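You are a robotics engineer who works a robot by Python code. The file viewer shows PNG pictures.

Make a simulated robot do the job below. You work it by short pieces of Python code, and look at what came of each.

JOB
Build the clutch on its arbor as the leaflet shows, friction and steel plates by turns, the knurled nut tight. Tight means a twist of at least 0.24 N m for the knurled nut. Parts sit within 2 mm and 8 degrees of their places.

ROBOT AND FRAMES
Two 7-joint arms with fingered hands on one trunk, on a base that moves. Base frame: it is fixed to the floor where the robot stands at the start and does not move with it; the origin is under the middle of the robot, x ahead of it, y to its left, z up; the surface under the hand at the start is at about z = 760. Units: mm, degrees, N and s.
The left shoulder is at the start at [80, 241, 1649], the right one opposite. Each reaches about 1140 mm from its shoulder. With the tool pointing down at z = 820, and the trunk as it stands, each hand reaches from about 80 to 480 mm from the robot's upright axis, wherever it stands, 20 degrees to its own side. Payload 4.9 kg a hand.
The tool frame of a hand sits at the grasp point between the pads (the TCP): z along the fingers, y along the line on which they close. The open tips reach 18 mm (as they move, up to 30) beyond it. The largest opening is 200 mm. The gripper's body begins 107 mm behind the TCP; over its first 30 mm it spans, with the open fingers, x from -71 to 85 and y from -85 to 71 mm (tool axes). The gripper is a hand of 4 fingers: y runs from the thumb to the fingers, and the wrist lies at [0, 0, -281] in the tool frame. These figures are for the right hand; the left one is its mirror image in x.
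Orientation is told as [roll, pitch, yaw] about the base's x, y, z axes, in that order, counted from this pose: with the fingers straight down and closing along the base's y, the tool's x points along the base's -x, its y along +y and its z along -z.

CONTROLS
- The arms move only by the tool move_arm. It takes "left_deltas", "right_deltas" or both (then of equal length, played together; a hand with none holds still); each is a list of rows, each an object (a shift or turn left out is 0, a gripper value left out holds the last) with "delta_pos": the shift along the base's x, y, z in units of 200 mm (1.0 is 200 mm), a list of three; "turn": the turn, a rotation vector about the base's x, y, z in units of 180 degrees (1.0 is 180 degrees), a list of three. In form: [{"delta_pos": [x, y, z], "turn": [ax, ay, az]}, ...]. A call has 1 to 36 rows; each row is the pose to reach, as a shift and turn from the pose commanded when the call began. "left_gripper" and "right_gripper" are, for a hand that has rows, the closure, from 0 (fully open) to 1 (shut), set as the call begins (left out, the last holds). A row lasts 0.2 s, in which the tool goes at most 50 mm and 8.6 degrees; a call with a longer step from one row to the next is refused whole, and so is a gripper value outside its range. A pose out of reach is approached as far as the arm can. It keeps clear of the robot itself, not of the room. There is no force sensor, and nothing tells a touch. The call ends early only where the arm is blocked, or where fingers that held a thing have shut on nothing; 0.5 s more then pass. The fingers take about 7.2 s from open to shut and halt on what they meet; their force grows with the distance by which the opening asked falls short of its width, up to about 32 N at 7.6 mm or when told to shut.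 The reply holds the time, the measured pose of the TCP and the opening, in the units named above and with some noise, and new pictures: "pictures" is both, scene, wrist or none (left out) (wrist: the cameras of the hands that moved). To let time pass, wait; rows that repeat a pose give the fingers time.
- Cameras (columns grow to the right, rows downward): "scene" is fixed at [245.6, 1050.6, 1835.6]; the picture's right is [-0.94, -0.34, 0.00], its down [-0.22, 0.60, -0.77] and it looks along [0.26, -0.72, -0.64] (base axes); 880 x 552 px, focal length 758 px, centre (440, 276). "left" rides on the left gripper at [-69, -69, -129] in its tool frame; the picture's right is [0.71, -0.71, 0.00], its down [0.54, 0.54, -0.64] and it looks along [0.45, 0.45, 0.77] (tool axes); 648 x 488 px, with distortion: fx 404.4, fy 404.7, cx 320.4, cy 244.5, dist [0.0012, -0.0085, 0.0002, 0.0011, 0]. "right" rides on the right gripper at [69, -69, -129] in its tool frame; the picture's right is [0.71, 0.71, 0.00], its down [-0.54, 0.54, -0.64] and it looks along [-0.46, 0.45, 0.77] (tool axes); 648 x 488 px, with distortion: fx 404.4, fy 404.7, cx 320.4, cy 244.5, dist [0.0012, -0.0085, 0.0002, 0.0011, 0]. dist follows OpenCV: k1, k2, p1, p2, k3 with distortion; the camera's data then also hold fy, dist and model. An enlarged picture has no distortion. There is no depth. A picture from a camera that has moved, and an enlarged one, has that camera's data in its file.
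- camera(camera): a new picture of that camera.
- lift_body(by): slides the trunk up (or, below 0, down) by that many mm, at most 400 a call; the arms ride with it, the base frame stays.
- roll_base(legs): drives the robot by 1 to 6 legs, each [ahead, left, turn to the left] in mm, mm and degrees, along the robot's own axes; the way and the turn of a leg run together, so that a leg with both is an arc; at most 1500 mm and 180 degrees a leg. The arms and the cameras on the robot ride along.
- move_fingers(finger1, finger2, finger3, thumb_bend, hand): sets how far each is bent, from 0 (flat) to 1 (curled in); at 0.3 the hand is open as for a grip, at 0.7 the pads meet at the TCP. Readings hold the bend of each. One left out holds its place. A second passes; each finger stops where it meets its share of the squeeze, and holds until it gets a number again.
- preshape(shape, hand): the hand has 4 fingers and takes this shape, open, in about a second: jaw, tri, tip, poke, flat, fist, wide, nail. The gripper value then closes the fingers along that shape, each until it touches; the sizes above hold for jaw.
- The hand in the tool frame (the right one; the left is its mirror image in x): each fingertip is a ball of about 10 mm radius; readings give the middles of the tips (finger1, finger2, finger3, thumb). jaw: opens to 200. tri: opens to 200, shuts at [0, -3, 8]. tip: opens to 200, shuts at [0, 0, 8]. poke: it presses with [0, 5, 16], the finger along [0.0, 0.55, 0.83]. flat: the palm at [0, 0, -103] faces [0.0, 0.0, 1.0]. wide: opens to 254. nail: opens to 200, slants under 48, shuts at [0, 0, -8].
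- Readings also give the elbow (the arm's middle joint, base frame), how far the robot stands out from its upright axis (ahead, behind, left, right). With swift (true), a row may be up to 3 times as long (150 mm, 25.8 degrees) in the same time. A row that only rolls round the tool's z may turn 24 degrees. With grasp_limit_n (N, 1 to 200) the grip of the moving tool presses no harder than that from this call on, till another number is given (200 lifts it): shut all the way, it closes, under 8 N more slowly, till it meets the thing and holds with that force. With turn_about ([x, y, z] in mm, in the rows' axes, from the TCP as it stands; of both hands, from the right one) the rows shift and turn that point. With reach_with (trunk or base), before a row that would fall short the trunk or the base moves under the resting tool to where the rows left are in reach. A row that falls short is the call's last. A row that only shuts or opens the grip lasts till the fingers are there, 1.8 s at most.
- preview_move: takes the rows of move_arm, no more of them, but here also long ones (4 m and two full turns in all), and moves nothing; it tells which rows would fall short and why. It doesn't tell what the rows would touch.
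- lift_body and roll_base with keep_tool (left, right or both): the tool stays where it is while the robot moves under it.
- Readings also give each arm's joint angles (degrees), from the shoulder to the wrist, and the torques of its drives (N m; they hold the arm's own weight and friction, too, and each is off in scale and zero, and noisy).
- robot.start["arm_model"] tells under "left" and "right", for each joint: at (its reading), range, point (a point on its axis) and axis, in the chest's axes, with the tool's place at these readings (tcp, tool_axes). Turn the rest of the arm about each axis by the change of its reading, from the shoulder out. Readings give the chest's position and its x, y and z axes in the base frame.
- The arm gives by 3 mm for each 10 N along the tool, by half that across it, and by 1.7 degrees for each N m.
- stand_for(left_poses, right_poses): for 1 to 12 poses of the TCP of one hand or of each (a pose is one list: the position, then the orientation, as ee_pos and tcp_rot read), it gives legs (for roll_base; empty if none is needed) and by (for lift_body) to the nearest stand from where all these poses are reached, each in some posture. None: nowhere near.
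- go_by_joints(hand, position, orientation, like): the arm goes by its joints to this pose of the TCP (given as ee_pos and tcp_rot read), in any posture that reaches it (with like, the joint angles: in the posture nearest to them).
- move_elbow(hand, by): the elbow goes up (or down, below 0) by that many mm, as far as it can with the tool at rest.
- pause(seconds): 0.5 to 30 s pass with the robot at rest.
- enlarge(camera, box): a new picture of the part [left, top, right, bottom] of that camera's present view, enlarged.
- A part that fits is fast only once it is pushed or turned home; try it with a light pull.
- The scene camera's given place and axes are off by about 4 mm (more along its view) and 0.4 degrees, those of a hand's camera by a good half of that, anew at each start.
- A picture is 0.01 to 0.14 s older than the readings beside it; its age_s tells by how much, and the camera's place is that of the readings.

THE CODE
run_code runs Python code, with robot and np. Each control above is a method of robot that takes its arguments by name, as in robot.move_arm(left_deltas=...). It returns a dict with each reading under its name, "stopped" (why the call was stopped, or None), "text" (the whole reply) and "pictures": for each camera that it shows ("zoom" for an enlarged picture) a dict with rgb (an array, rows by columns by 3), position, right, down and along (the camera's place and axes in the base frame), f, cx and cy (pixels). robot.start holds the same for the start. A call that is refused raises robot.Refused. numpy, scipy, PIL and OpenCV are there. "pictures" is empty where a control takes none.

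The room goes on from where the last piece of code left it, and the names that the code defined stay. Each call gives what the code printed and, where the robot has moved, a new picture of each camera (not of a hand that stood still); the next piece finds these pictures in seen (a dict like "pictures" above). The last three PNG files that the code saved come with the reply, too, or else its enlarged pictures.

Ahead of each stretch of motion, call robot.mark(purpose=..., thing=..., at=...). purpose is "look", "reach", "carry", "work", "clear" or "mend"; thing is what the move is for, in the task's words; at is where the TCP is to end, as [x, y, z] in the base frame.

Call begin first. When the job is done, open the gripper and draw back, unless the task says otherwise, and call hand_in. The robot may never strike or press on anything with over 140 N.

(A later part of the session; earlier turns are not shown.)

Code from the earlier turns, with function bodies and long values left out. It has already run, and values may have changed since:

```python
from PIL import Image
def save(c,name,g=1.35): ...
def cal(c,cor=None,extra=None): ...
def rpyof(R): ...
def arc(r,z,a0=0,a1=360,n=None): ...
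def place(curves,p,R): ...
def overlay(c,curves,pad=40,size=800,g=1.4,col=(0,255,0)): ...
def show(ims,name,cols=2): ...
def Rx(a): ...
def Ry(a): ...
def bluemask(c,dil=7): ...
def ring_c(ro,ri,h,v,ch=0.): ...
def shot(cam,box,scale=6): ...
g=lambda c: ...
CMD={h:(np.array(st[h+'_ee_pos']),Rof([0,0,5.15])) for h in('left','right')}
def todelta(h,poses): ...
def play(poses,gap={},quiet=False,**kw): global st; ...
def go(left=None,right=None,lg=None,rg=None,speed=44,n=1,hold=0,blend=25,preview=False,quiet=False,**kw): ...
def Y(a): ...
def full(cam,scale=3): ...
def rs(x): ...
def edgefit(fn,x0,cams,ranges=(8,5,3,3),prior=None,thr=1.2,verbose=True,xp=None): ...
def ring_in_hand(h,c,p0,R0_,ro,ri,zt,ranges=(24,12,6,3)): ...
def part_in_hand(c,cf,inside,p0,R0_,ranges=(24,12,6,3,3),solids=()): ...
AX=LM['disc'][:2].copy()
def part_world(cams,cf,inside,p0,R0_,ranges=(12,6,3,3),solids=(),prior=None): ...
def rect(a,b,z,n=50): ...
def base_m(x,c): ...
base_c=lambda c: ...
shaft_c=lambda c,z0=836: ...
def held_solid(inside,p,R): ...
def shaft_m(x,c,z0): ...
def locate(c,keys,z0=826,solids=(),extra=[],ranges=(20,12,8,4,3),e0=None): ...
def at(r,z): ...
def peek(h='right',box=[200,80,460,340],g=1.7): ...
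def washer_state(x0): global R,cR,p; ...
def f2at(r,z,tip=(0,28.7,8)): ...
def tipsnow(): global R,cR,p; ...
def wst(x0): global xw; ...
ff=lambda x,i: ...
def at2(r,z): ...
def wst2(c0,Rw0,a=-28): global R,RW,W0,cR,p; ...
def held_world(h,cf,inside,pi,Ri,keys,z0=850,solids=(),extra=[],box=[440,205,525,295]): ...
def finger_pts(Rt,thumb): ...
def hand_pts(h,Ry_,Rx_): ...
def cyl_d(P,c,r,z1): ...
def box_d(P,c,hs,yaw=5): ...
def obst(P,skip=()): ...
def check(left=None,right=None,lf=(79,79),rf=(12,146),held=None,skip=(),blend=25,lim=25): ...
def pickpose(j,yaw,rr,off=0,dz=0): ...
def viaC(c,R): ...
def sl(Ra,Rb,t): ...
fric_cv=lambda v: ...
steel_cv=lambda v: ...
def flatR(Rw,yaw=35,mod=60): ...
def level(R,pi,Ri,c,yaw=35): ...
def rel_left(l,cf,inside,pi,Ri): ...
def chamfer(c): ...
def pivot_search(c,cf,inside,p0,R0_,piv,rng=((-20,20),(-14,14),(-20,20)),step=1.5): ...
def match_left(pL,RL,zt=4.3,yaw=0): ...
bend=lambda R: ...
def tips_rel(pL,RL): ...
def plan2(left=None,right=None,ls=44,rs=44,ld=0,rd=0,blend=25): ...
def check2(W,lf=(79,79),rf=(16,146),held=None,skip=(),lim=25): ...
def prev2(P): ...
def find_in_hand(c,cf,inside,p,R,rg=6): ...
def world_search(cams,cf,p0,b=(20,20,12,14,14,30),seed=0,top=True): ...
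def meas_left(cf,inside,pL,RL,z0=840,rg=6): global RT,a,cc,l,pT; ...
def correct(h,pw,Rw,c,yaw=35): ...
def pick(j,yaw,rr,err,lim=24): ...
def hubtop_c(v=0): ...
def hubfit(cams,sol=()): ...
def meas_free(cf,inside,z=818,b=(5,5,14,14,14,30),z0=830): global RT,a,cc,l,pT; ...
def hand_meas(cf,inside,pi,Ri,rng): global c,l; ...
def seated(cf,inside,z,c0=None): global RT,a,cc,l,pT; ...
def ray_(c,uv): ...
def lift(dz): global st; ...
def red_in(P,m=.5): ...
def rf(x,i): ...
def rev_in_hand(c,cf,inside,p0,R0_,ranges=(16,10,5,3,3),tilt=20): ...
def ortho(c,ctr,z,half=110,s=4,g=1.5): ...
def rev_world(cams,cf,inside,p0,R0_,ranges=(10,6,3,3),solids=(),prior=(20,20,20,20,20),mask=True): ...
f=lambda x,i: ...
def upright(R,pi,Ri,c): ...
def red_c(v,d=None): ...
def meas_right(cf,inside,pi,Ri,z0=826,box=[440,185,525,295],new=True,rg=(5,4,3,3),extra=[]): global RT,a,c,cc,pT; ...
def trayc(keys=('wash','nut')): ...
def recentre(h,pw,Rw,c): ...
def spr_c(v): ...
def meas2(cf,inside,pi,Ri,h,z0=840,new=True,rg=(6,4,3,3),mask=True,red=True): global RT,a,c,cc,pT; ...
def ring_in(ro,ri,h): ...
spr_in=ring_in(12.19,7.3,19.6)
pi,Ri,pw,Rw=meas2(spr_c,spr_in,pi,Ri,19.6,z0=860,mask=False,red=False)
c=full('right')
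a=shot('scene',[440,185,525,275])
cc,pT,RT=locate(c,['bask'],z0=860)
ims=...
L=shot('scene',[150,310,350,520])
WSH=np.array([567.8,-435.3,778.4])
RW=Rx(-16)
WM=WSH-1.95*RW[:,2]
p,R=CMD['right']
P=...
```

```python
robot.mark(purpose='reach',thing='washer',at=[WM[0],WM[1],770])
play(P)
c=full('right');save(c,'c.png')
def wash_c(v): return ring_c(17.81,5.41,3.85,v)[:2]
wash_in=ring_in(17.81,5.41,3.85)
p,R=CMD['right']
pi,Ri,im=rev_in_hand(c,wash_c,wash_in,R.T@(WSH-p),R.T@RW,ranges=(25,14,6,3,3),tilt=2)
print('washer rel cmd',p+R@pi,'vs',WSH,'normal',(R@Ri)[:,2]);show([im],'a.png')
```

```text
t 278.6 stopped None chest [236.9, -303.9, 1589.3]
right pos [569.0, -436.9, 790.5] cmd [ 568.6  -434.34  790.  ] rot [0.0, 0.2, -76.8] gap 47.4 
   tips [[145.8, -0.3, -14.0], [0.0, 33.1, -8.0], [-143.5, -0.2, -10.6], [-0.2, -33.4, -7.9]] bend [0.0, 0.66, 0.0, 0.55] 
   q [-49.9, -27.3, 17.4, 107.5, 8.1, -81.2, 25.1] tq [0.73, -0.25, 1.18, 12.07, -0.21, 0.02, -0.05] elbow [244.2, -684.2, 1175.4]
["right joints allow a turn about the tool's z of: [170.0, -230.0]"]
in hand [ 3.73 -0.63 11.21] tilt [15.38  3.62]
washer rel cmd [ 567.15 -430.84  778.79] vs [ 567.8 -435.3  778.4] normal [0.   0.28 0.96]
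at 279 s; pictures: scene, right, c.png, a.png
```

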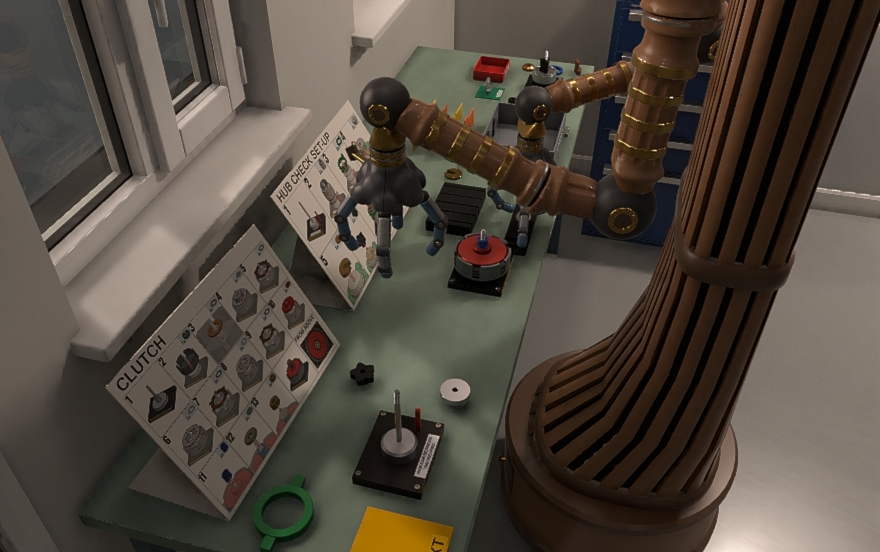

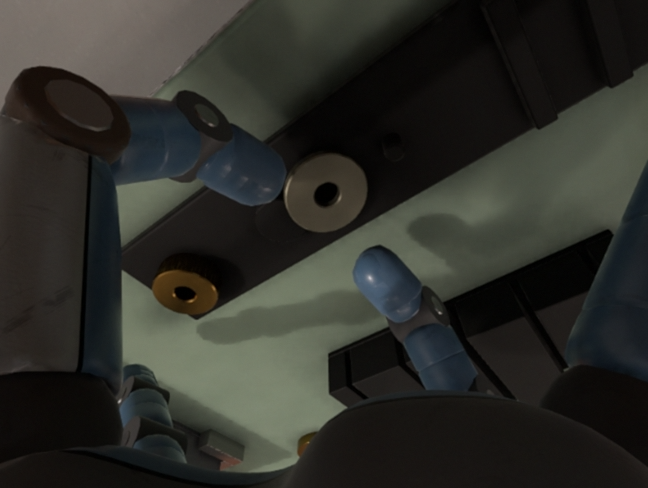

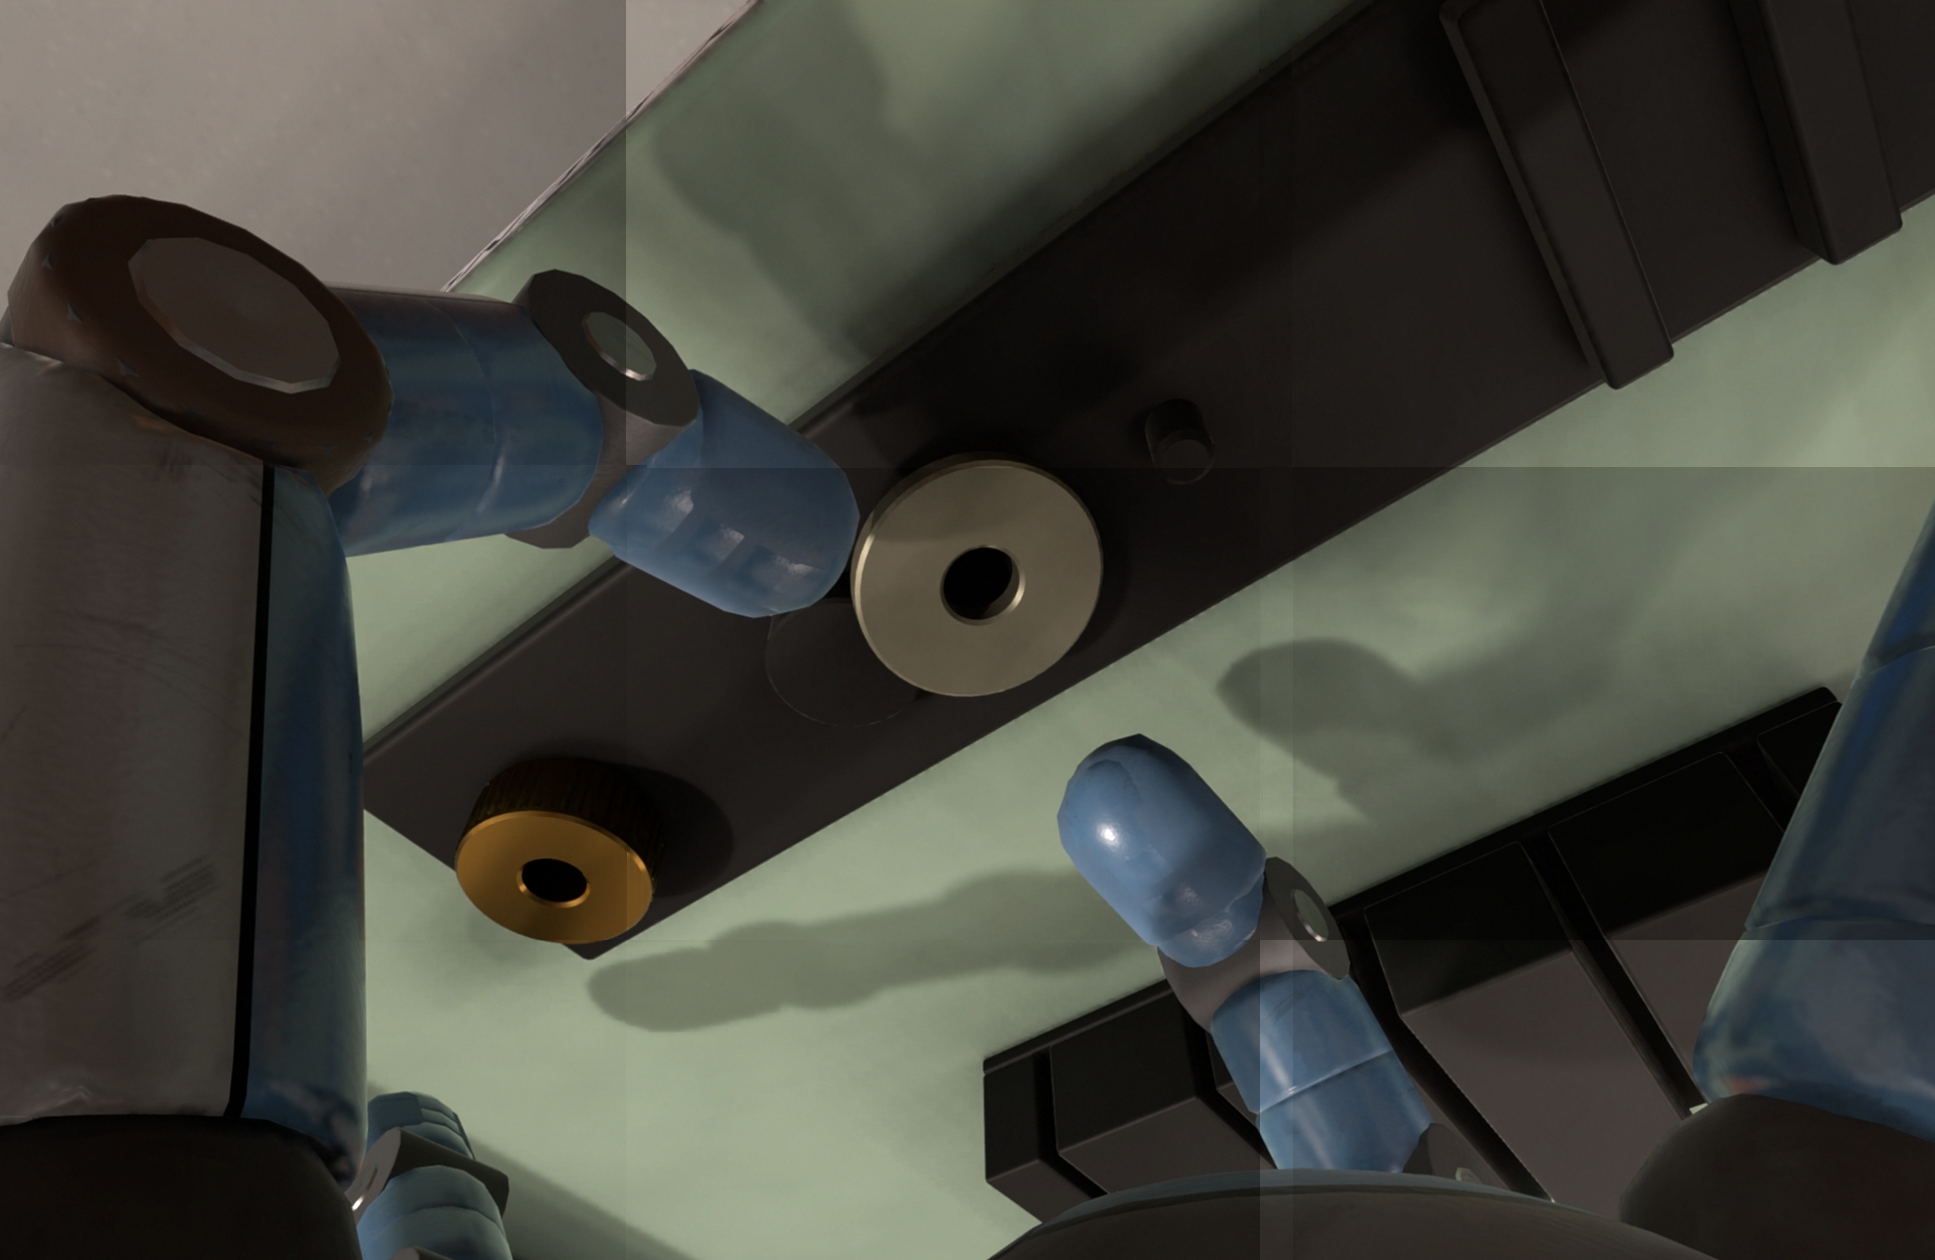

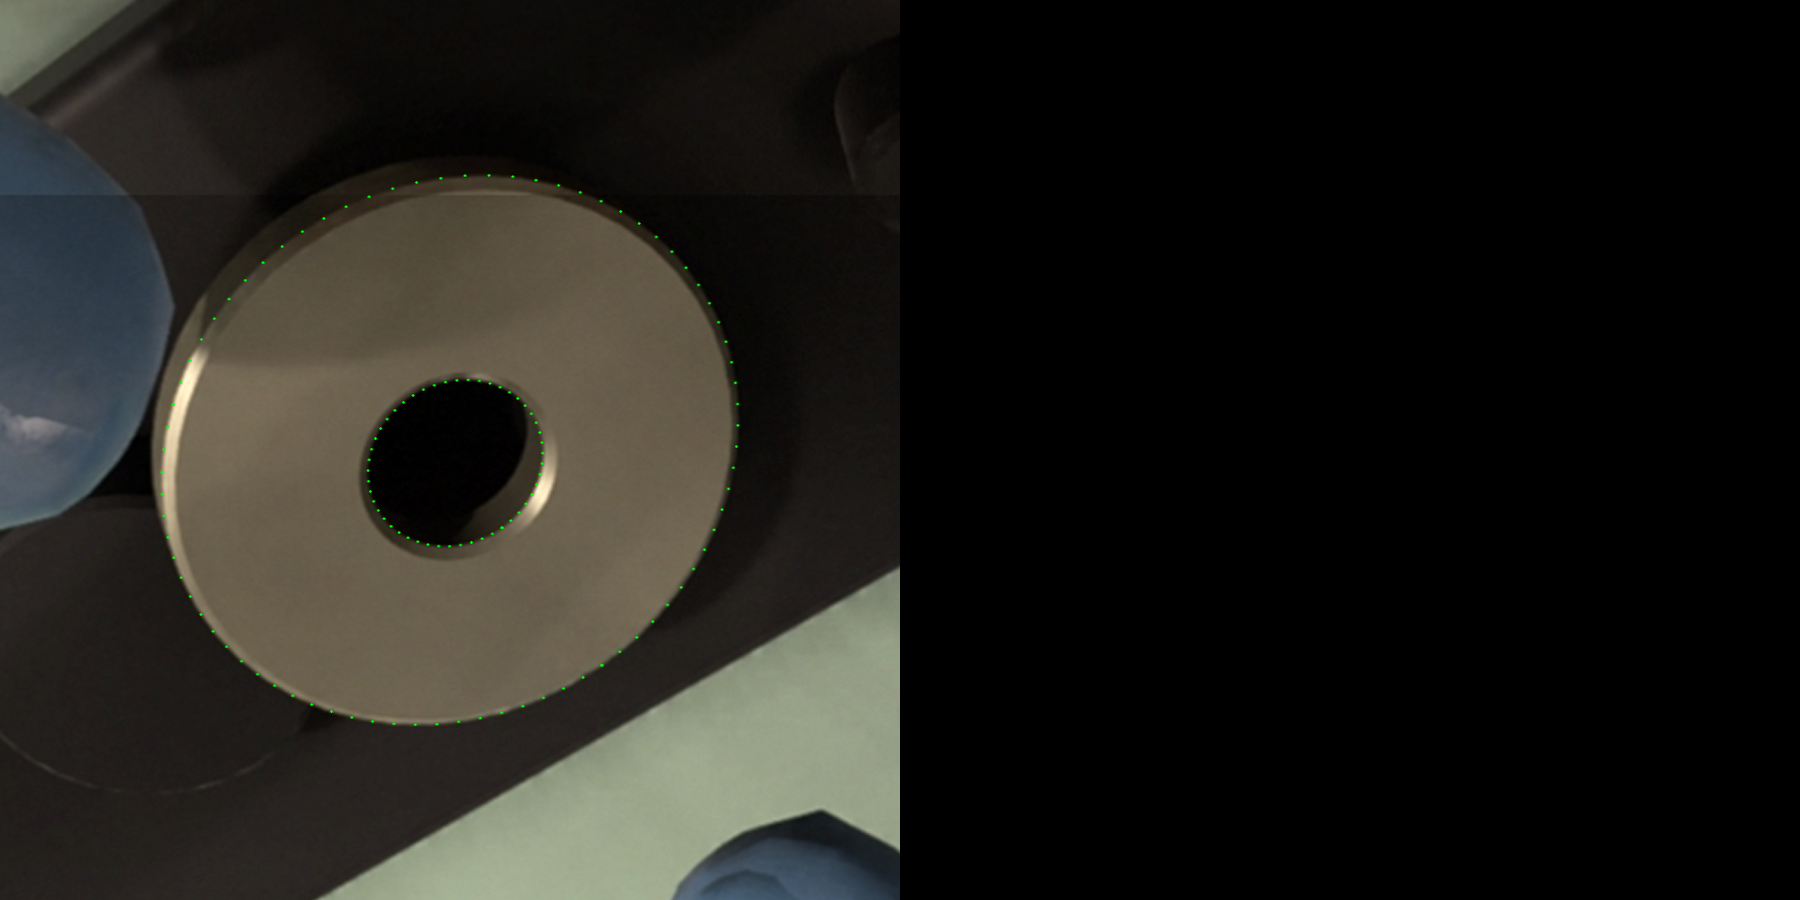

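```python
print(np.array([q[[0,-1]] for q in base_c(cal(c))]).reshape(-1,6))
go(right=[((567.4,-432.0,780),Y(-75)),((567.4,-432.0,768.6),Y(-75))],speed=8,blend=4)
c=full('right')
p,R=CMD['right']
pi,Ri,im=rev_in_hand(c,wash_c,wash_in,[0.5,0,-8.5],R.T@RW,ranges=(25,14,6,3,3),tilt=2)
print('washer rel cmd',p+R@pi,'mid in hand',pi-1.95*Ri[:,2]);a=shot('scene',[480,185,565,275]);save(a,'b.png');show([im],'a.png')
```

```text
[[ 657.28 -137.5   775.94  538.48 -147.78  775.94]
 [ 538.26 -147.6   761.88  550.31 -286.82  761.88]
 [ 550.31 -286.82  761.88  669.51 -276.51  761.88]
 [ 669.29 -276.32  775.94  657.28 -137.5   775.94]]
t 279.7 stopped None chest [236.7, -303.9, 1589.4]
right pos [567.8, -434.0, 769.7] cmd [ 567.4 -432.   768.6] rot [-0.1, 0.3, -74.9] gap 47.4 
   tips [[145.8, -0.3, -14.0], [0.5, 32.9, -7.9], [-143.5, -0.2, -10.6], [-0.2, -33.4, -7.9]] bend [0.0, 0.66, 0.0, 0.55] 
   q [-50.3, -26.5, 17.2, 104.1, 8.0, -78.5, 23.3] tq [1.1, -0.37, 1.35, 11.54, -0.11, 0.07, -0.01] elbow [250.4, -676.9, 1173.5]
["right joints allow a turn about the tool's z of: [170.0, -230.0]"]
in hand [ 1.58  0.61 -9.66] tilt [15.29  3.92]
washer rel cmd [ 567.58 -430.32  778.26] mid in hand [ 1.06  0.47 -7.79]
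at 280 s; pictures: scene, right, b.png, a.png
```

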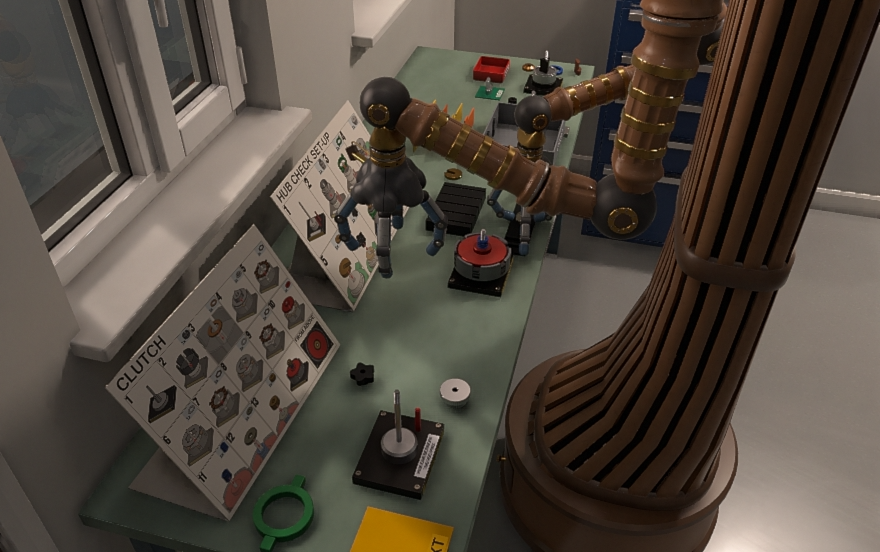

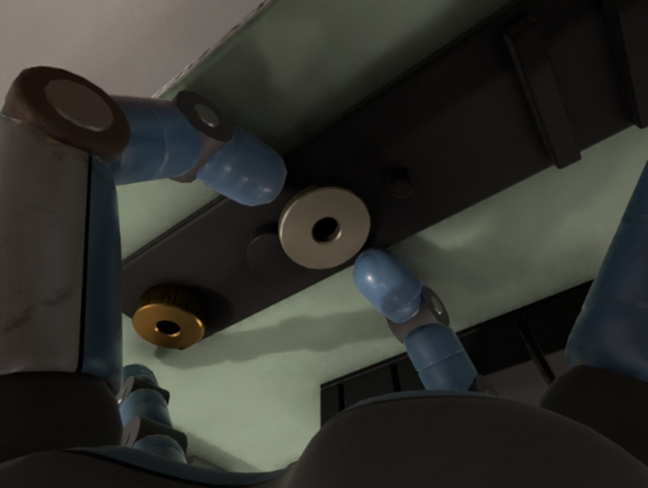

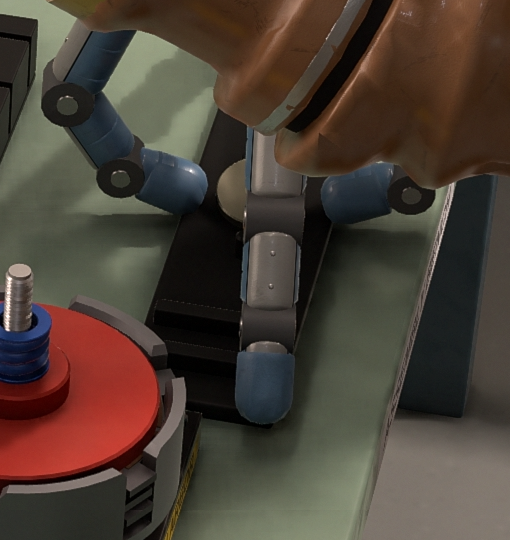

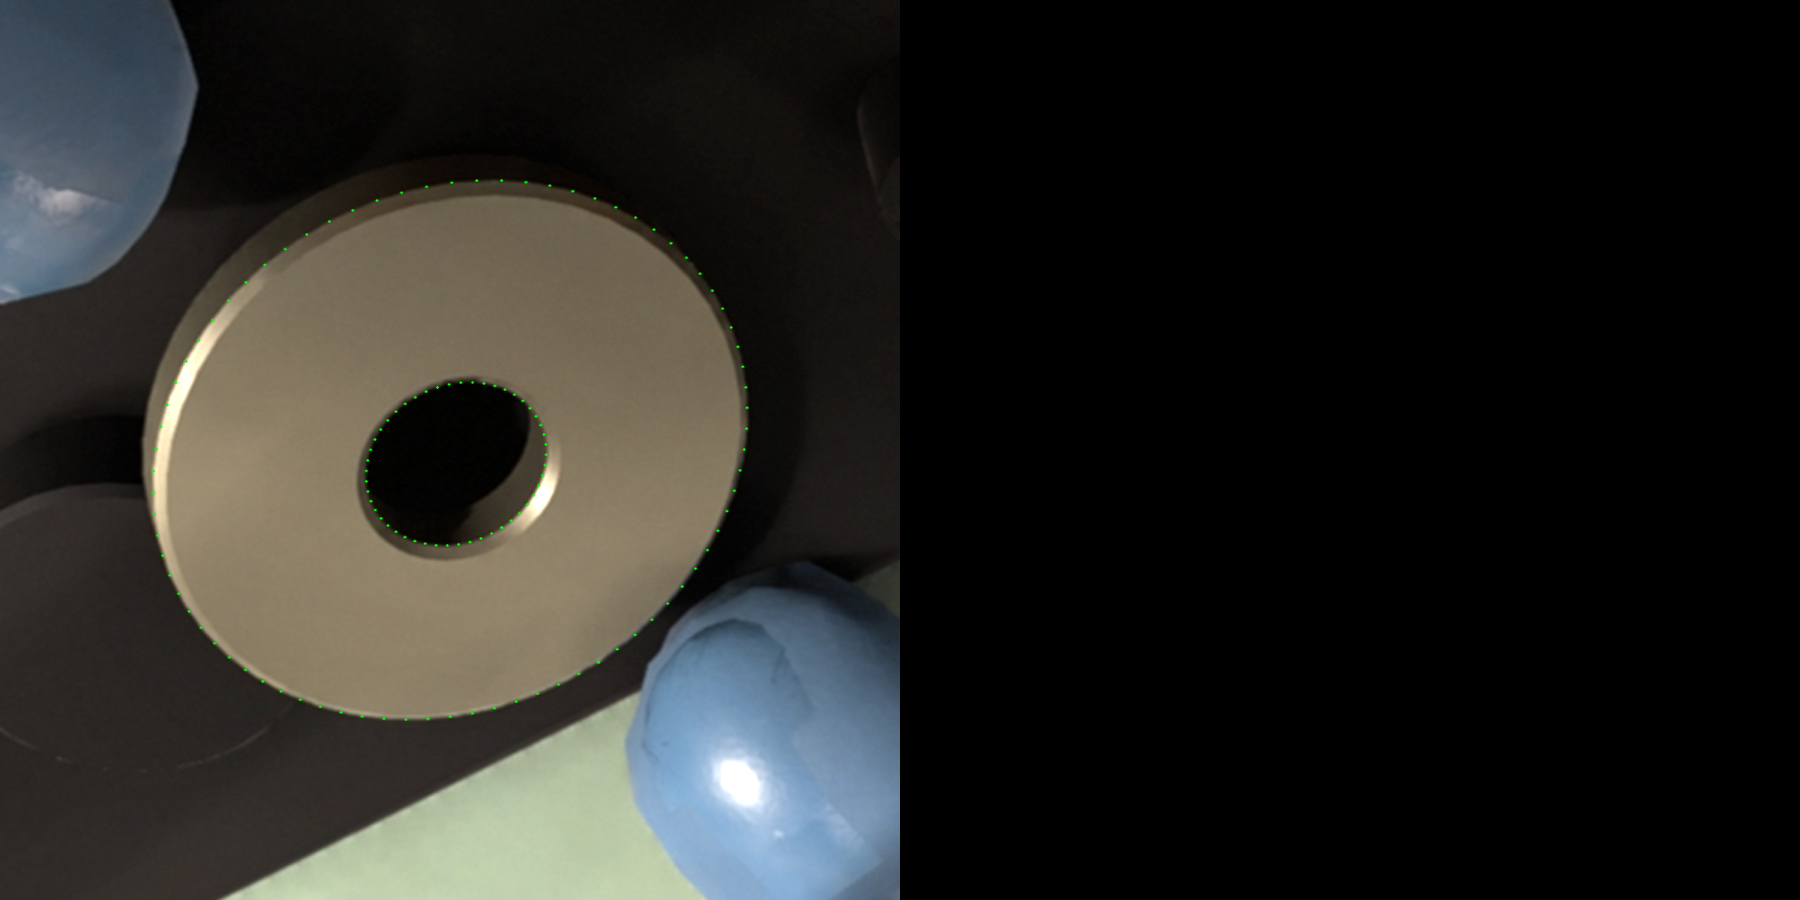

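```python
p,R=CMD['right']
play({'right':[(p,R)]},{'right':0},grasp_limit_n=5)
c=full('right')
pi,Ri,im=rev_in_hand(c,wash_c,wash_in,pi,Ri,ranges=(25,14,6,3,3),tilt=10)
print('mid in hand',pi-1.95*Ri[:,2]);a=shot('scene',[480,185,565,275]);save(a,'b.png');show([im],'a.png')
```

```text
t 281.0 stopped None chest [236.8, -303.9, 1589.3]
right pos [567.5, -433.8, 769.5] cmd [ 567.4 -432.   768.6] rot [-0.1, 0.3, -74.9] gap 33.9 
   tips [[138.5, 0.0, -6.5], [0.2, 26.4, -8.9], [-135.1, -0.3, -3.6], [0.3, -26.1, -8.7]] bend [0.11, 0.7, 0.12, 0.58] 
   q [-50.3, -26.5, 17.1, 104.1, 8.0, -78.5, 23.4] tq [1.11, 0.15, 1.14, 11.34, -0.12, 0.04, -0.03] elbow [250.4, -676.9, 1173.5]
["right joints allow a turn about the tool's z of: [170.0, -230.0]"]
in hand [ 2.42 -0.68 -9.8 ] tilt [15.1   3.87]
mid in hand [ 1.91 -0.81 -7.93]
at 281 s; pictures: scene, right, b.png, a.png
```

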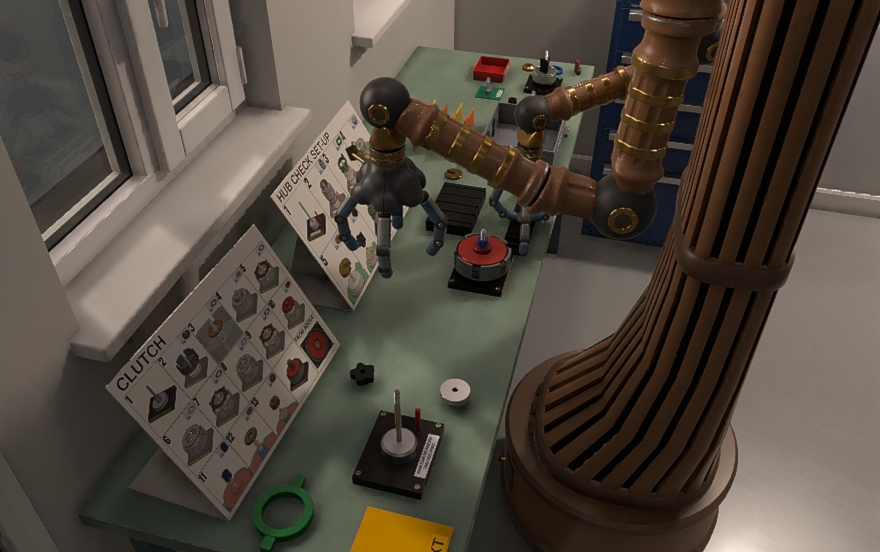

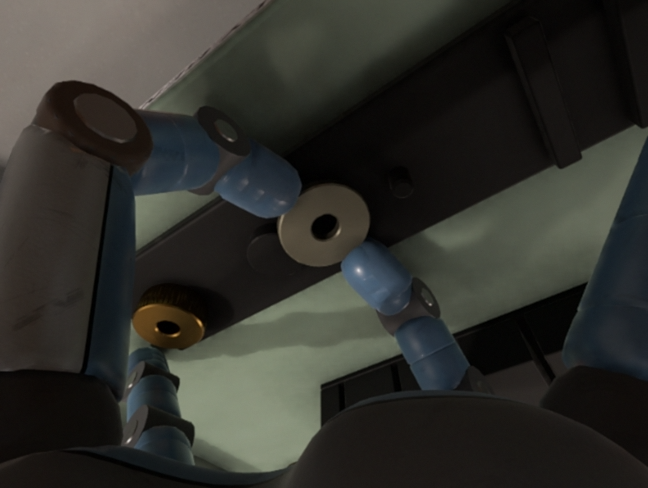

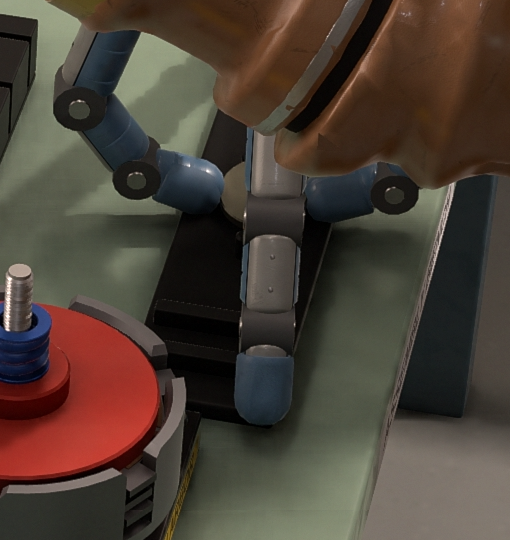

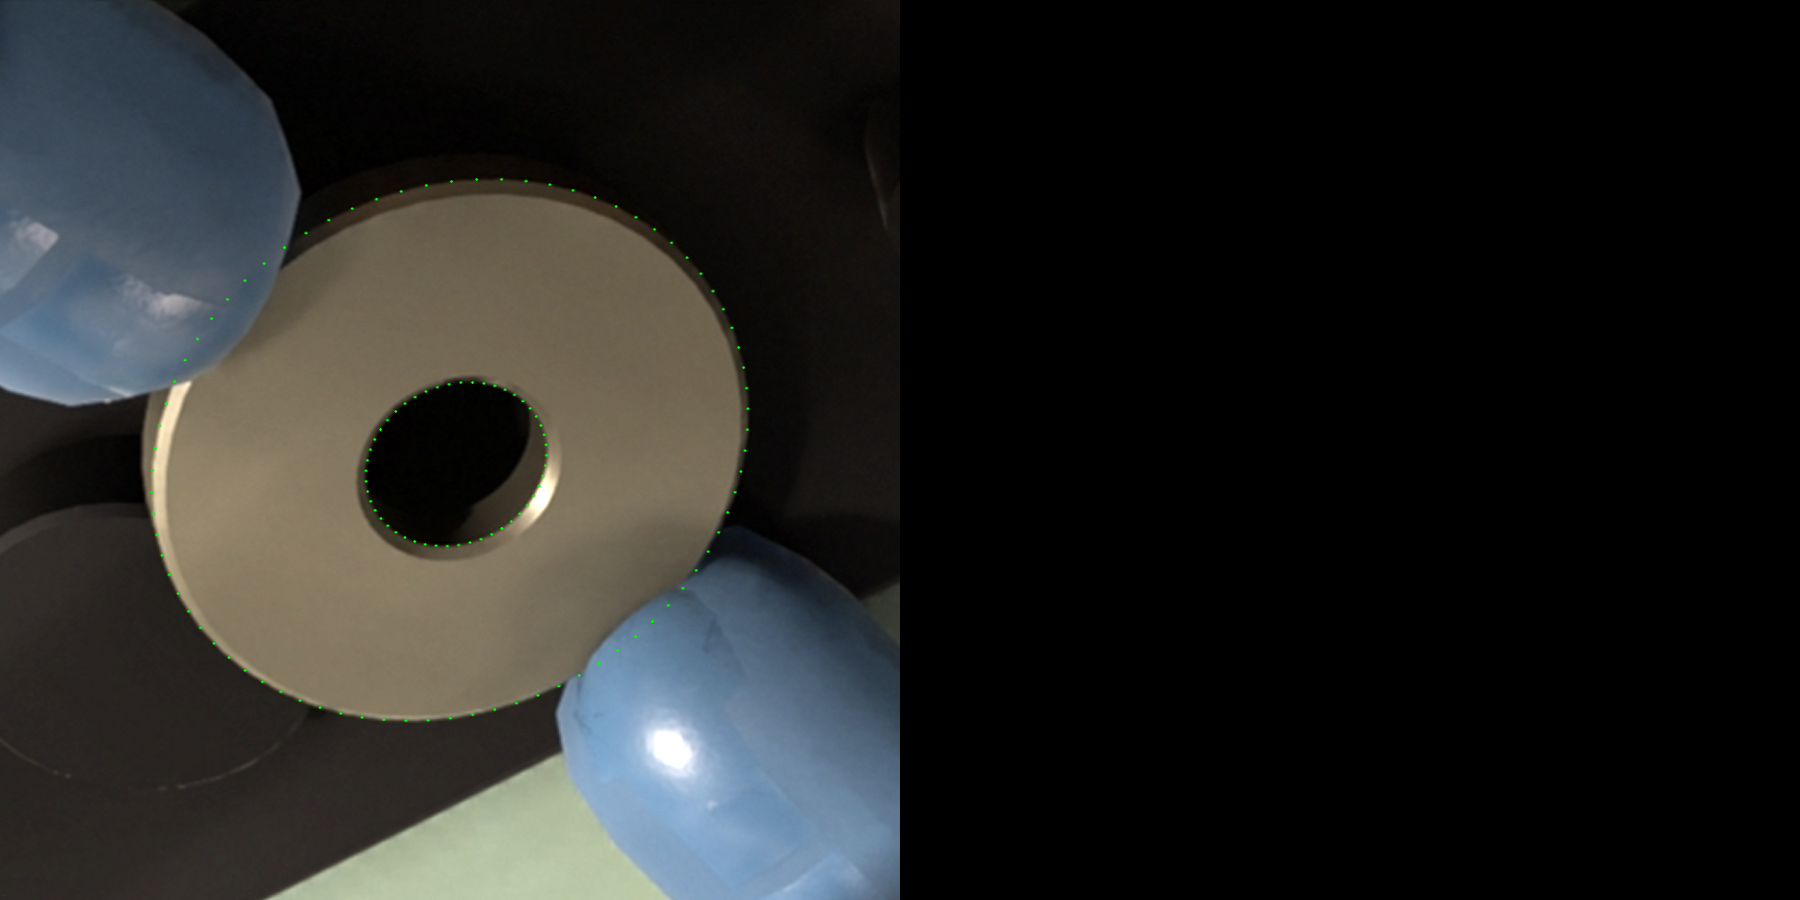

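```python
robot.mark(purpose='carry',thing='washer',at=[AX[0],AX[1],853])
p,R=CMD['right']
play({'right':[(p+[0,0,z],R) for z in (6,14,22,30)]})
c=full('right')
pi,Ri,im=rev_in_hand(c,wash_c,wash_in,pi,Ri,ranges=(25,14,6,3,3),tilt=10)
print('mid in hand',pi-1.95*Ri[:,2]);a=shot('scene',[480,185,565,275]);save(a,'b.png');show([im],'a.png')
```

```text
t 282.2 stopped None chest [236.4, -302.7, 1589.7]
right pos [567.7, -435.0, 800.0] cmd [ 567.4 -432.   798.6] rot [0.0, 0.3, -74.9] gap 33.3 
   tips [[131.3, -0.4, -1.8], [0.1, 25.9, -7.5], [-136.5, 0.2, -4.5], [0.0, -26.2, -8.1]] bend [0.15, 0.69, 0.11, 0.58] 
   q [-51.1, -27.8, 17.9, 109.1, 8.5, -82.3, 24.1] tq [0.39, 0.0, 1.53, 11.74, -0.15, -0.07, -0.08] elbow [248.7, -688.0, 1172.5]
["right joints allow a turn about the tool's z of: [170.0, -230.0]"]
in hand [ 2.28 -0.46 -8.99] tilt [14.42  5.35]
mid in hand [ 1.78 -0.64 -7.12]
at 282 s; pictures: scene, right, b.png, a.png
```

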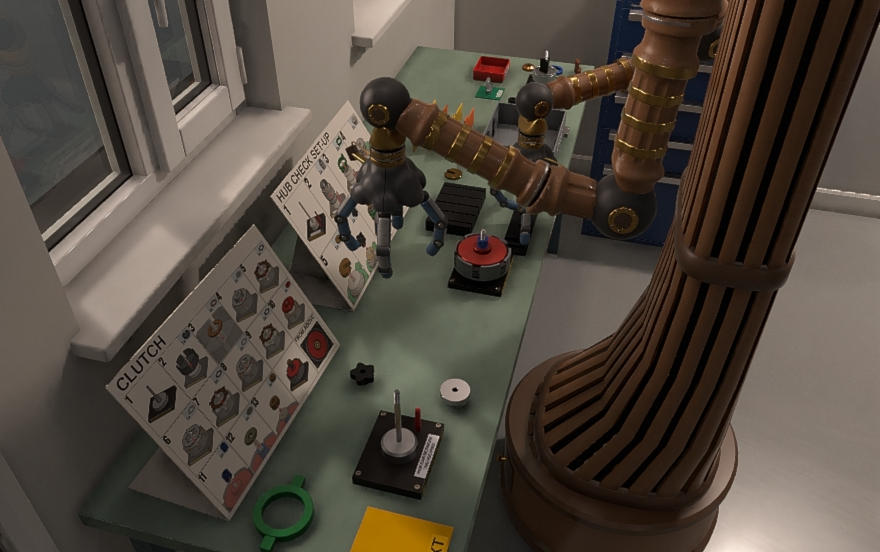

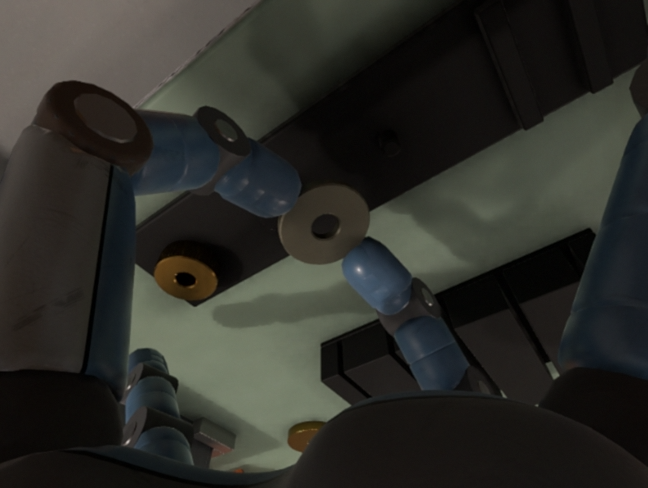

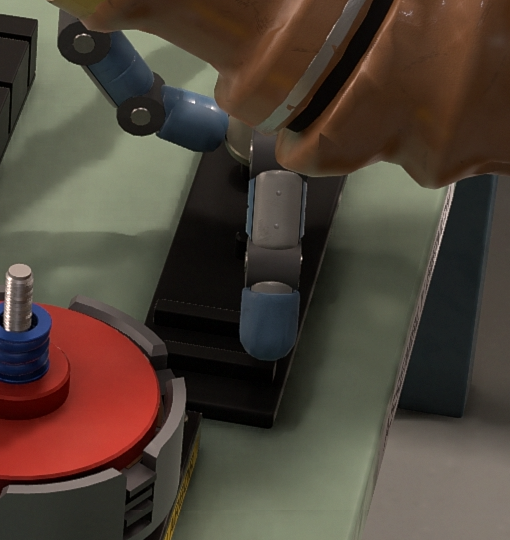

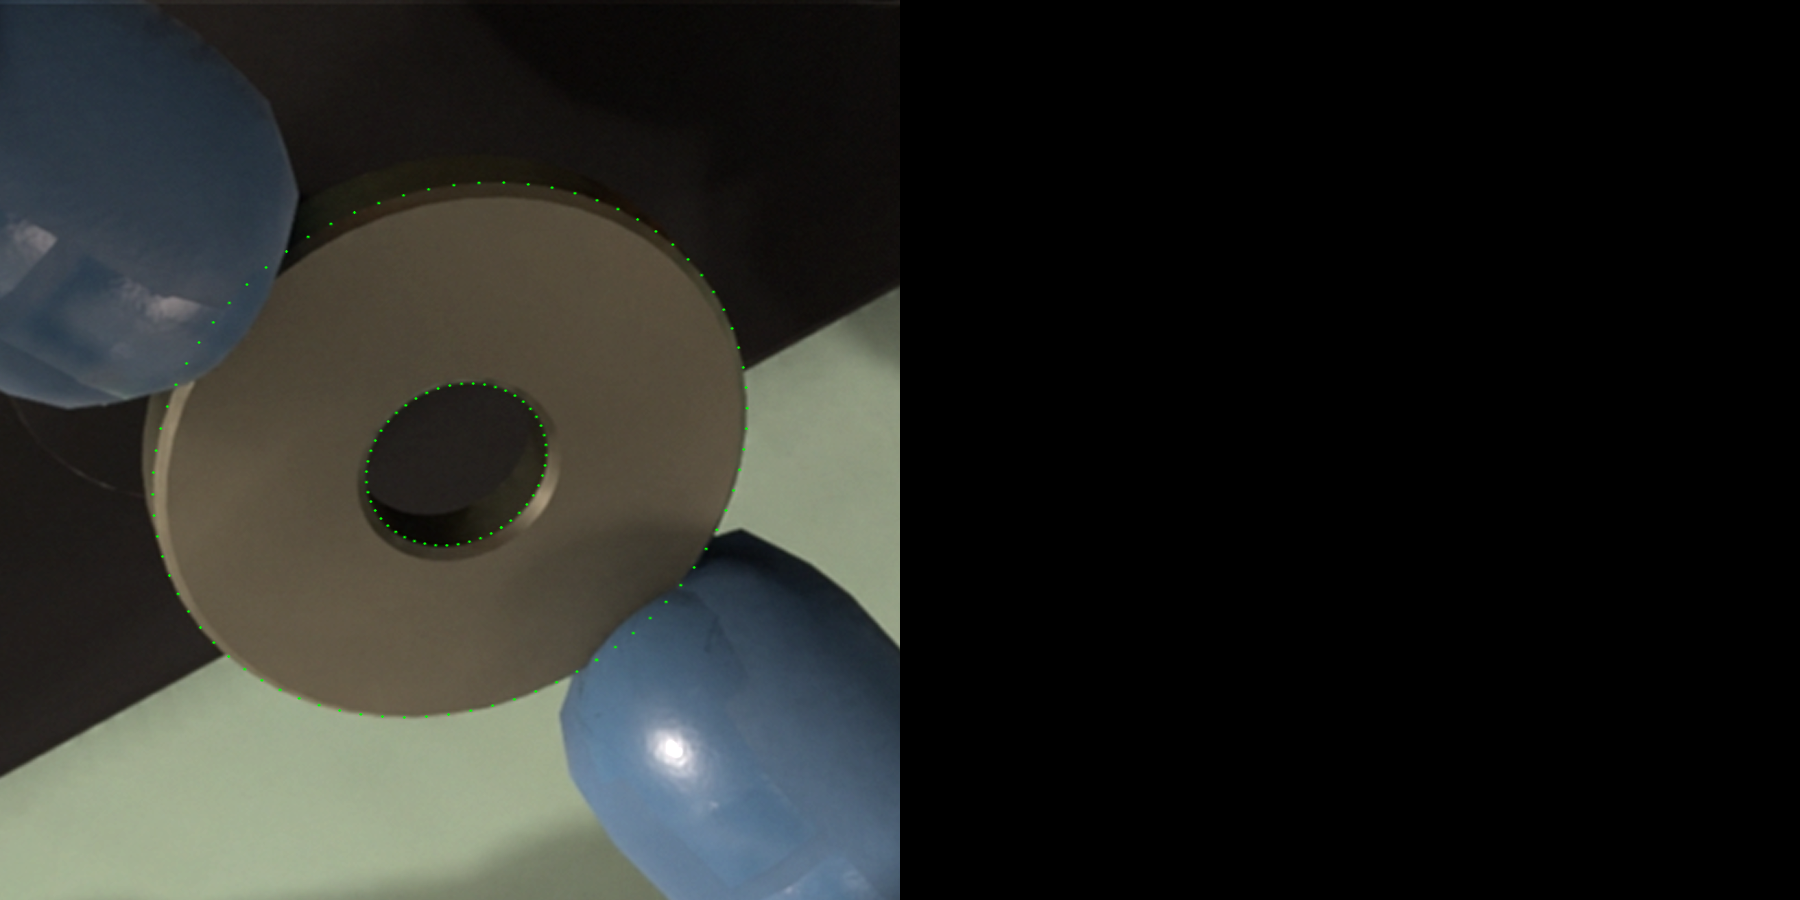

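```python
p,R=CMD['right']
tg,Rt=upright(Y(-50),pi,Ri,[*AX,880.7+3.4+9]);tg=tg+[1.0,1.0,-3]
print(tg,rpyof(Rt))
Rm=sl(R,Rt,.6)
P=plan2(right=[(p+[0,8,40],R),((588,-300,900),Rm),(tg+[0,-12,13],Rt),(tg,Rt)],rs=32)
print(np.array([q[0] for q in P['right']]));check2(P,rf=(26,125),skip=('spr','wash'))
r=robot.preview_move(right_deltas=todelta('right',P['right']));print(r['text'])
```

```text
[ 605.86 -210.16  880.91] [  5.54  14.58 -49.29]
[[ 567.4  -429.97  808.64]
 [ 567.65 -424.58  828.79]
 [ 570.56 -405.04  847.78]
 [ 575.07 -377.82  861.47]
 [ 579.62 -350.43  875.03]
 [ 584.18 -323.04  888.54]
 [ 589.31 -294.99  898.12]
 [ 595.98 -265.21  897.27]
 [ 602.55 -236.05  894.43]
 [ 605.4  -217.72  887.07]
 [ 605.86 -210.16  880.91]]
11 rows {'right-nut': (21.6, 0), 'right-shaft': (6.6, 8)}
every row is in reach
right fingertips at the last pose, as now bent (base frame): [[523.0, -116.0, 918.0], [626.0, -197.0, 893.0], [692.0, -312.0, 853.0], [586.0, -230.0, 888.0]]
at 282 s; pictures: scene
```

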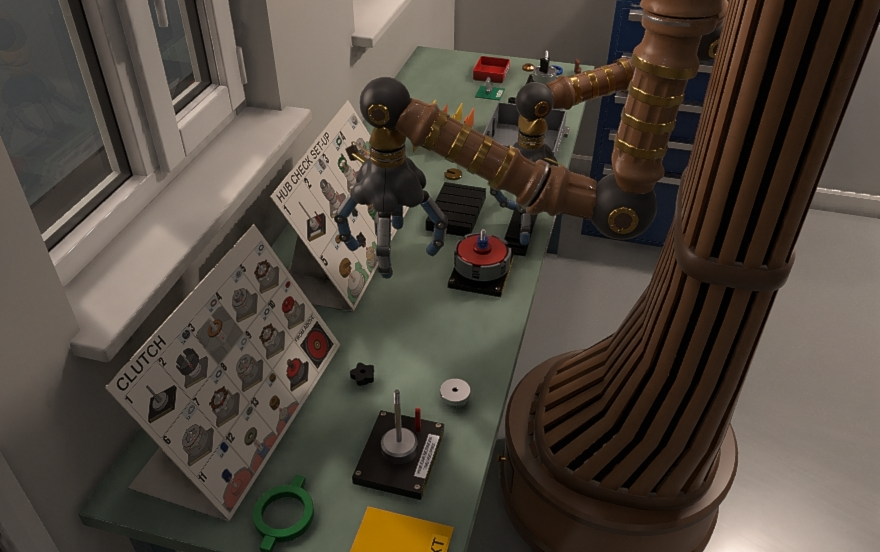

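```python
play(P)
def wash_c(v): return [arc(17.81,0,0,360,80),arc(5.41,0,0,360,50)]
pi,Ri,pw,Rw=meas2(wash_c,wash_in,pi,Ri,3.4,z0=860,red=False,rg=(10,6,3,3))
```

```text
t 285.0 stopped None chest [236.5, -301.6, 1589.9]
right pos [603.6, -210.1, 882.9] cmd [ 605.86 -210.16  880.91] rot [5.6, 14.8, -49.6] gap 32.2 
   tips [[128.9, 0.3, -0.2], [0.0, 25.0, -7.8], [-132.2, 0.9, -2.2], [0.5, -26.5, -6.2]] bend [0.17, 0.7, 0.13, 0.59] 
   q [-55.9, -9.5, 17.2, 106.4, 17.0, -90.3, 5.7] tq [0.33, 11.52, 0.91, 12.83, 0.31, 0.24, -0.05] elbow [331.1, -574.2, 1142.4]
["right joints allow a turn about the tool's z of: [170.0, -180.0]"]
in hand [ 2.44 -0.78 -8.56] tilt [11.93  5.38]
fit [ 0.01 -0.   -0.01 -0.57  0.35 -0.43] n [474] med 0.66
right at [ 603.41 -210.49  882.74] [  5.72  14.82 -49.63] err [-2.45 -0.33  1.83]
by hand cam top [ -1.84   0.66 891.52] bottom [ -1.94   0.8  888.12]
world [ 603.13 -211.18  889.92] off axis [-0.75  0.88] tilt [-0.51 -2.51]
bottom [ -0.72   1.03 886.52]
world [ 603.51 -211.2   889.92] off axis [-0.38  0.85] tilt [ 1.66 -2.26]
at 285 s; pictures: scene, right, a.png
```

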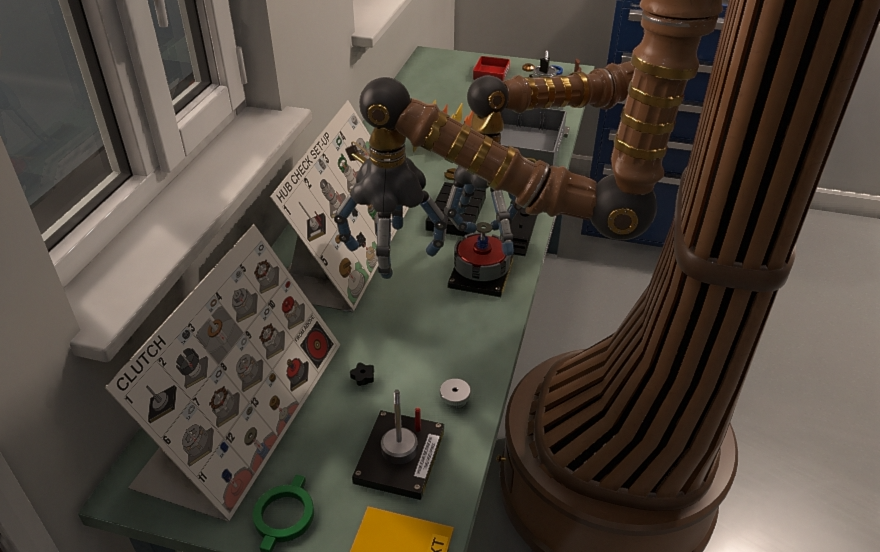

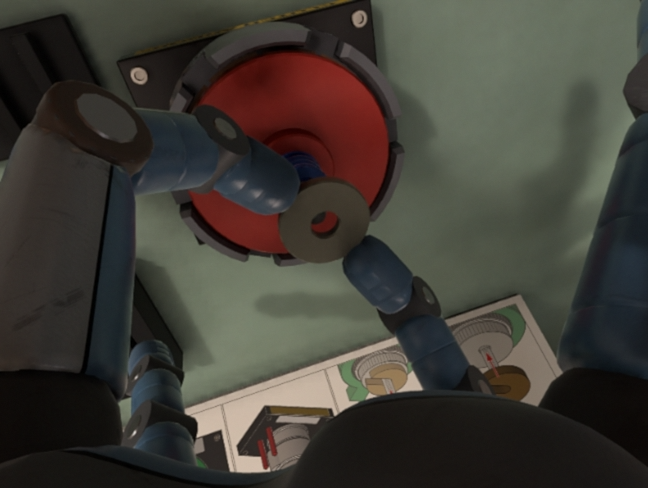

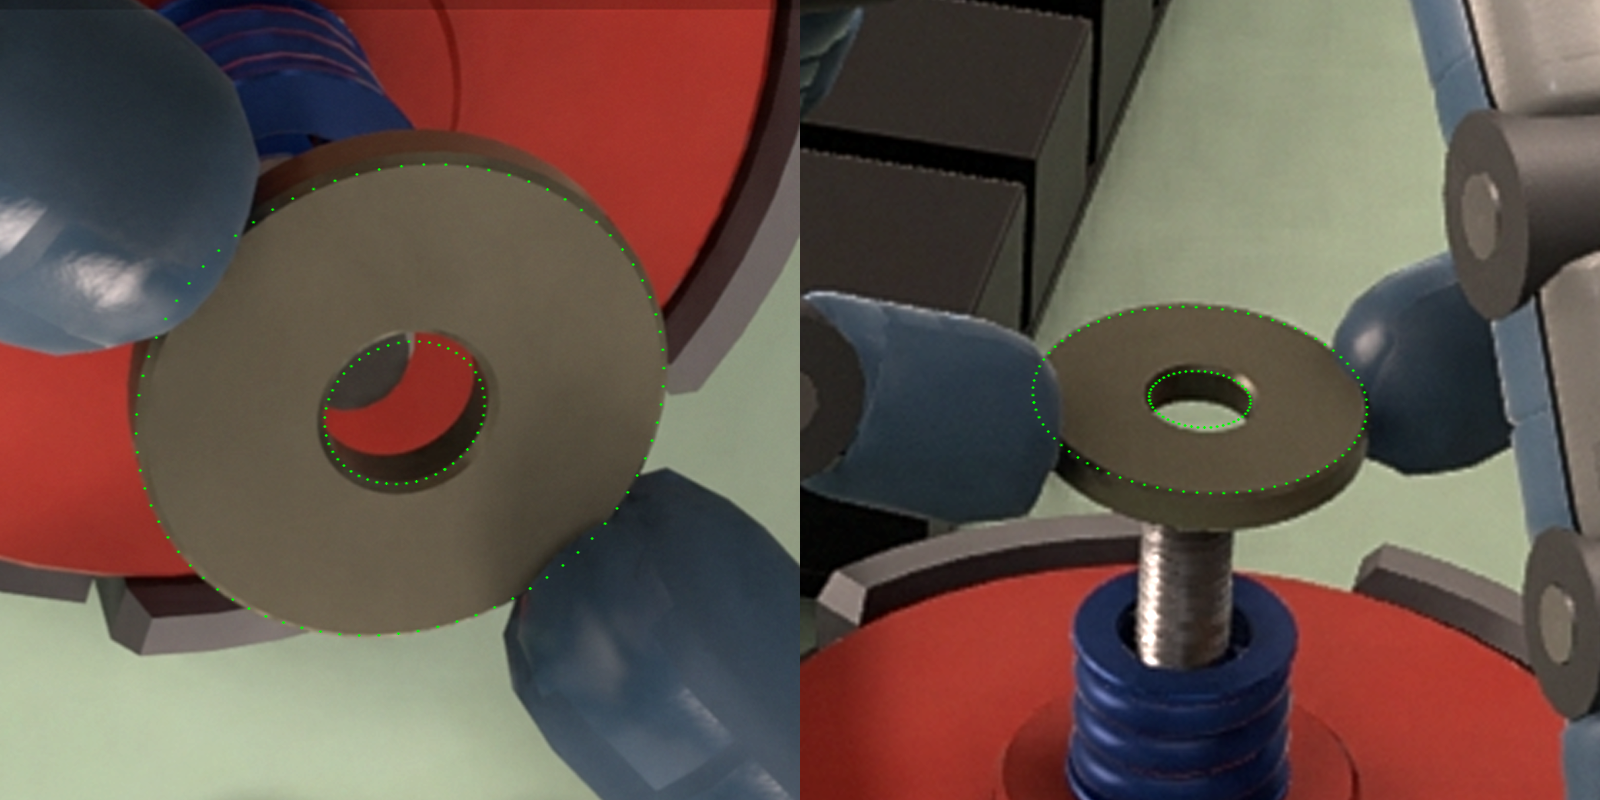

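```python
def cring(d,v):
    ro,ri,h,ch,ci=d
    return [arc(ro-ch,0,v-100,v+100,50),arc(ro-ch,0,v+140,v+220,24),arc(ro,-ch,v-110,v+110,50),arc(ro,-h+ch,v-80,v+80,50),arc(ri+ci,0,0,360,40),arc(ri,-ci,v+70,v+290,30),arc(ri,-h+ci,v+125,v+235,24)]
cams=[dict(t,mask=bluemask(t,9)) for t in (cc,cal(a))]
vs=[np.degrees(np.arctan2(*(t['position']-pw)[1::-1])) for t in cams]
f=lambda x,i:place(cring(x[5:],vs[i]),x[:3],Rx(x[3])@Ry(x[4]))
x=edgefit(f,[*pw[:2],pw[2]+.6,2.4,.5,18,5.4,5,.7,.6],cams,ranges=(4,3,2.5,2.5),prior=[9,9,9,9,9,1,1,1,.3,.3])
show([overlay(t,f(x,i),size=1000,g=2,pad=25) for i,t in enumerate(cams)],'a.png');print(x[:2]-AX)
# shaft top in the hand picture
save_=overlay(cc,[arc(4.0,880.7,0,360,60)+[*AX,0],arc(4.9,879.8,0,360,60)+[*AX,0]],size=800,g=2,pad=60);Image.fromarray(save_).save('b.png')
```

```text
fit [ 603.06 -211.01  890.28    2.26    0.18   17.97    5.54    4.81    0.02    0.6 ] n [218, 210] med 0.45
[-0.83  1.04]
at 285 s; pictures: a.png, b.png
```

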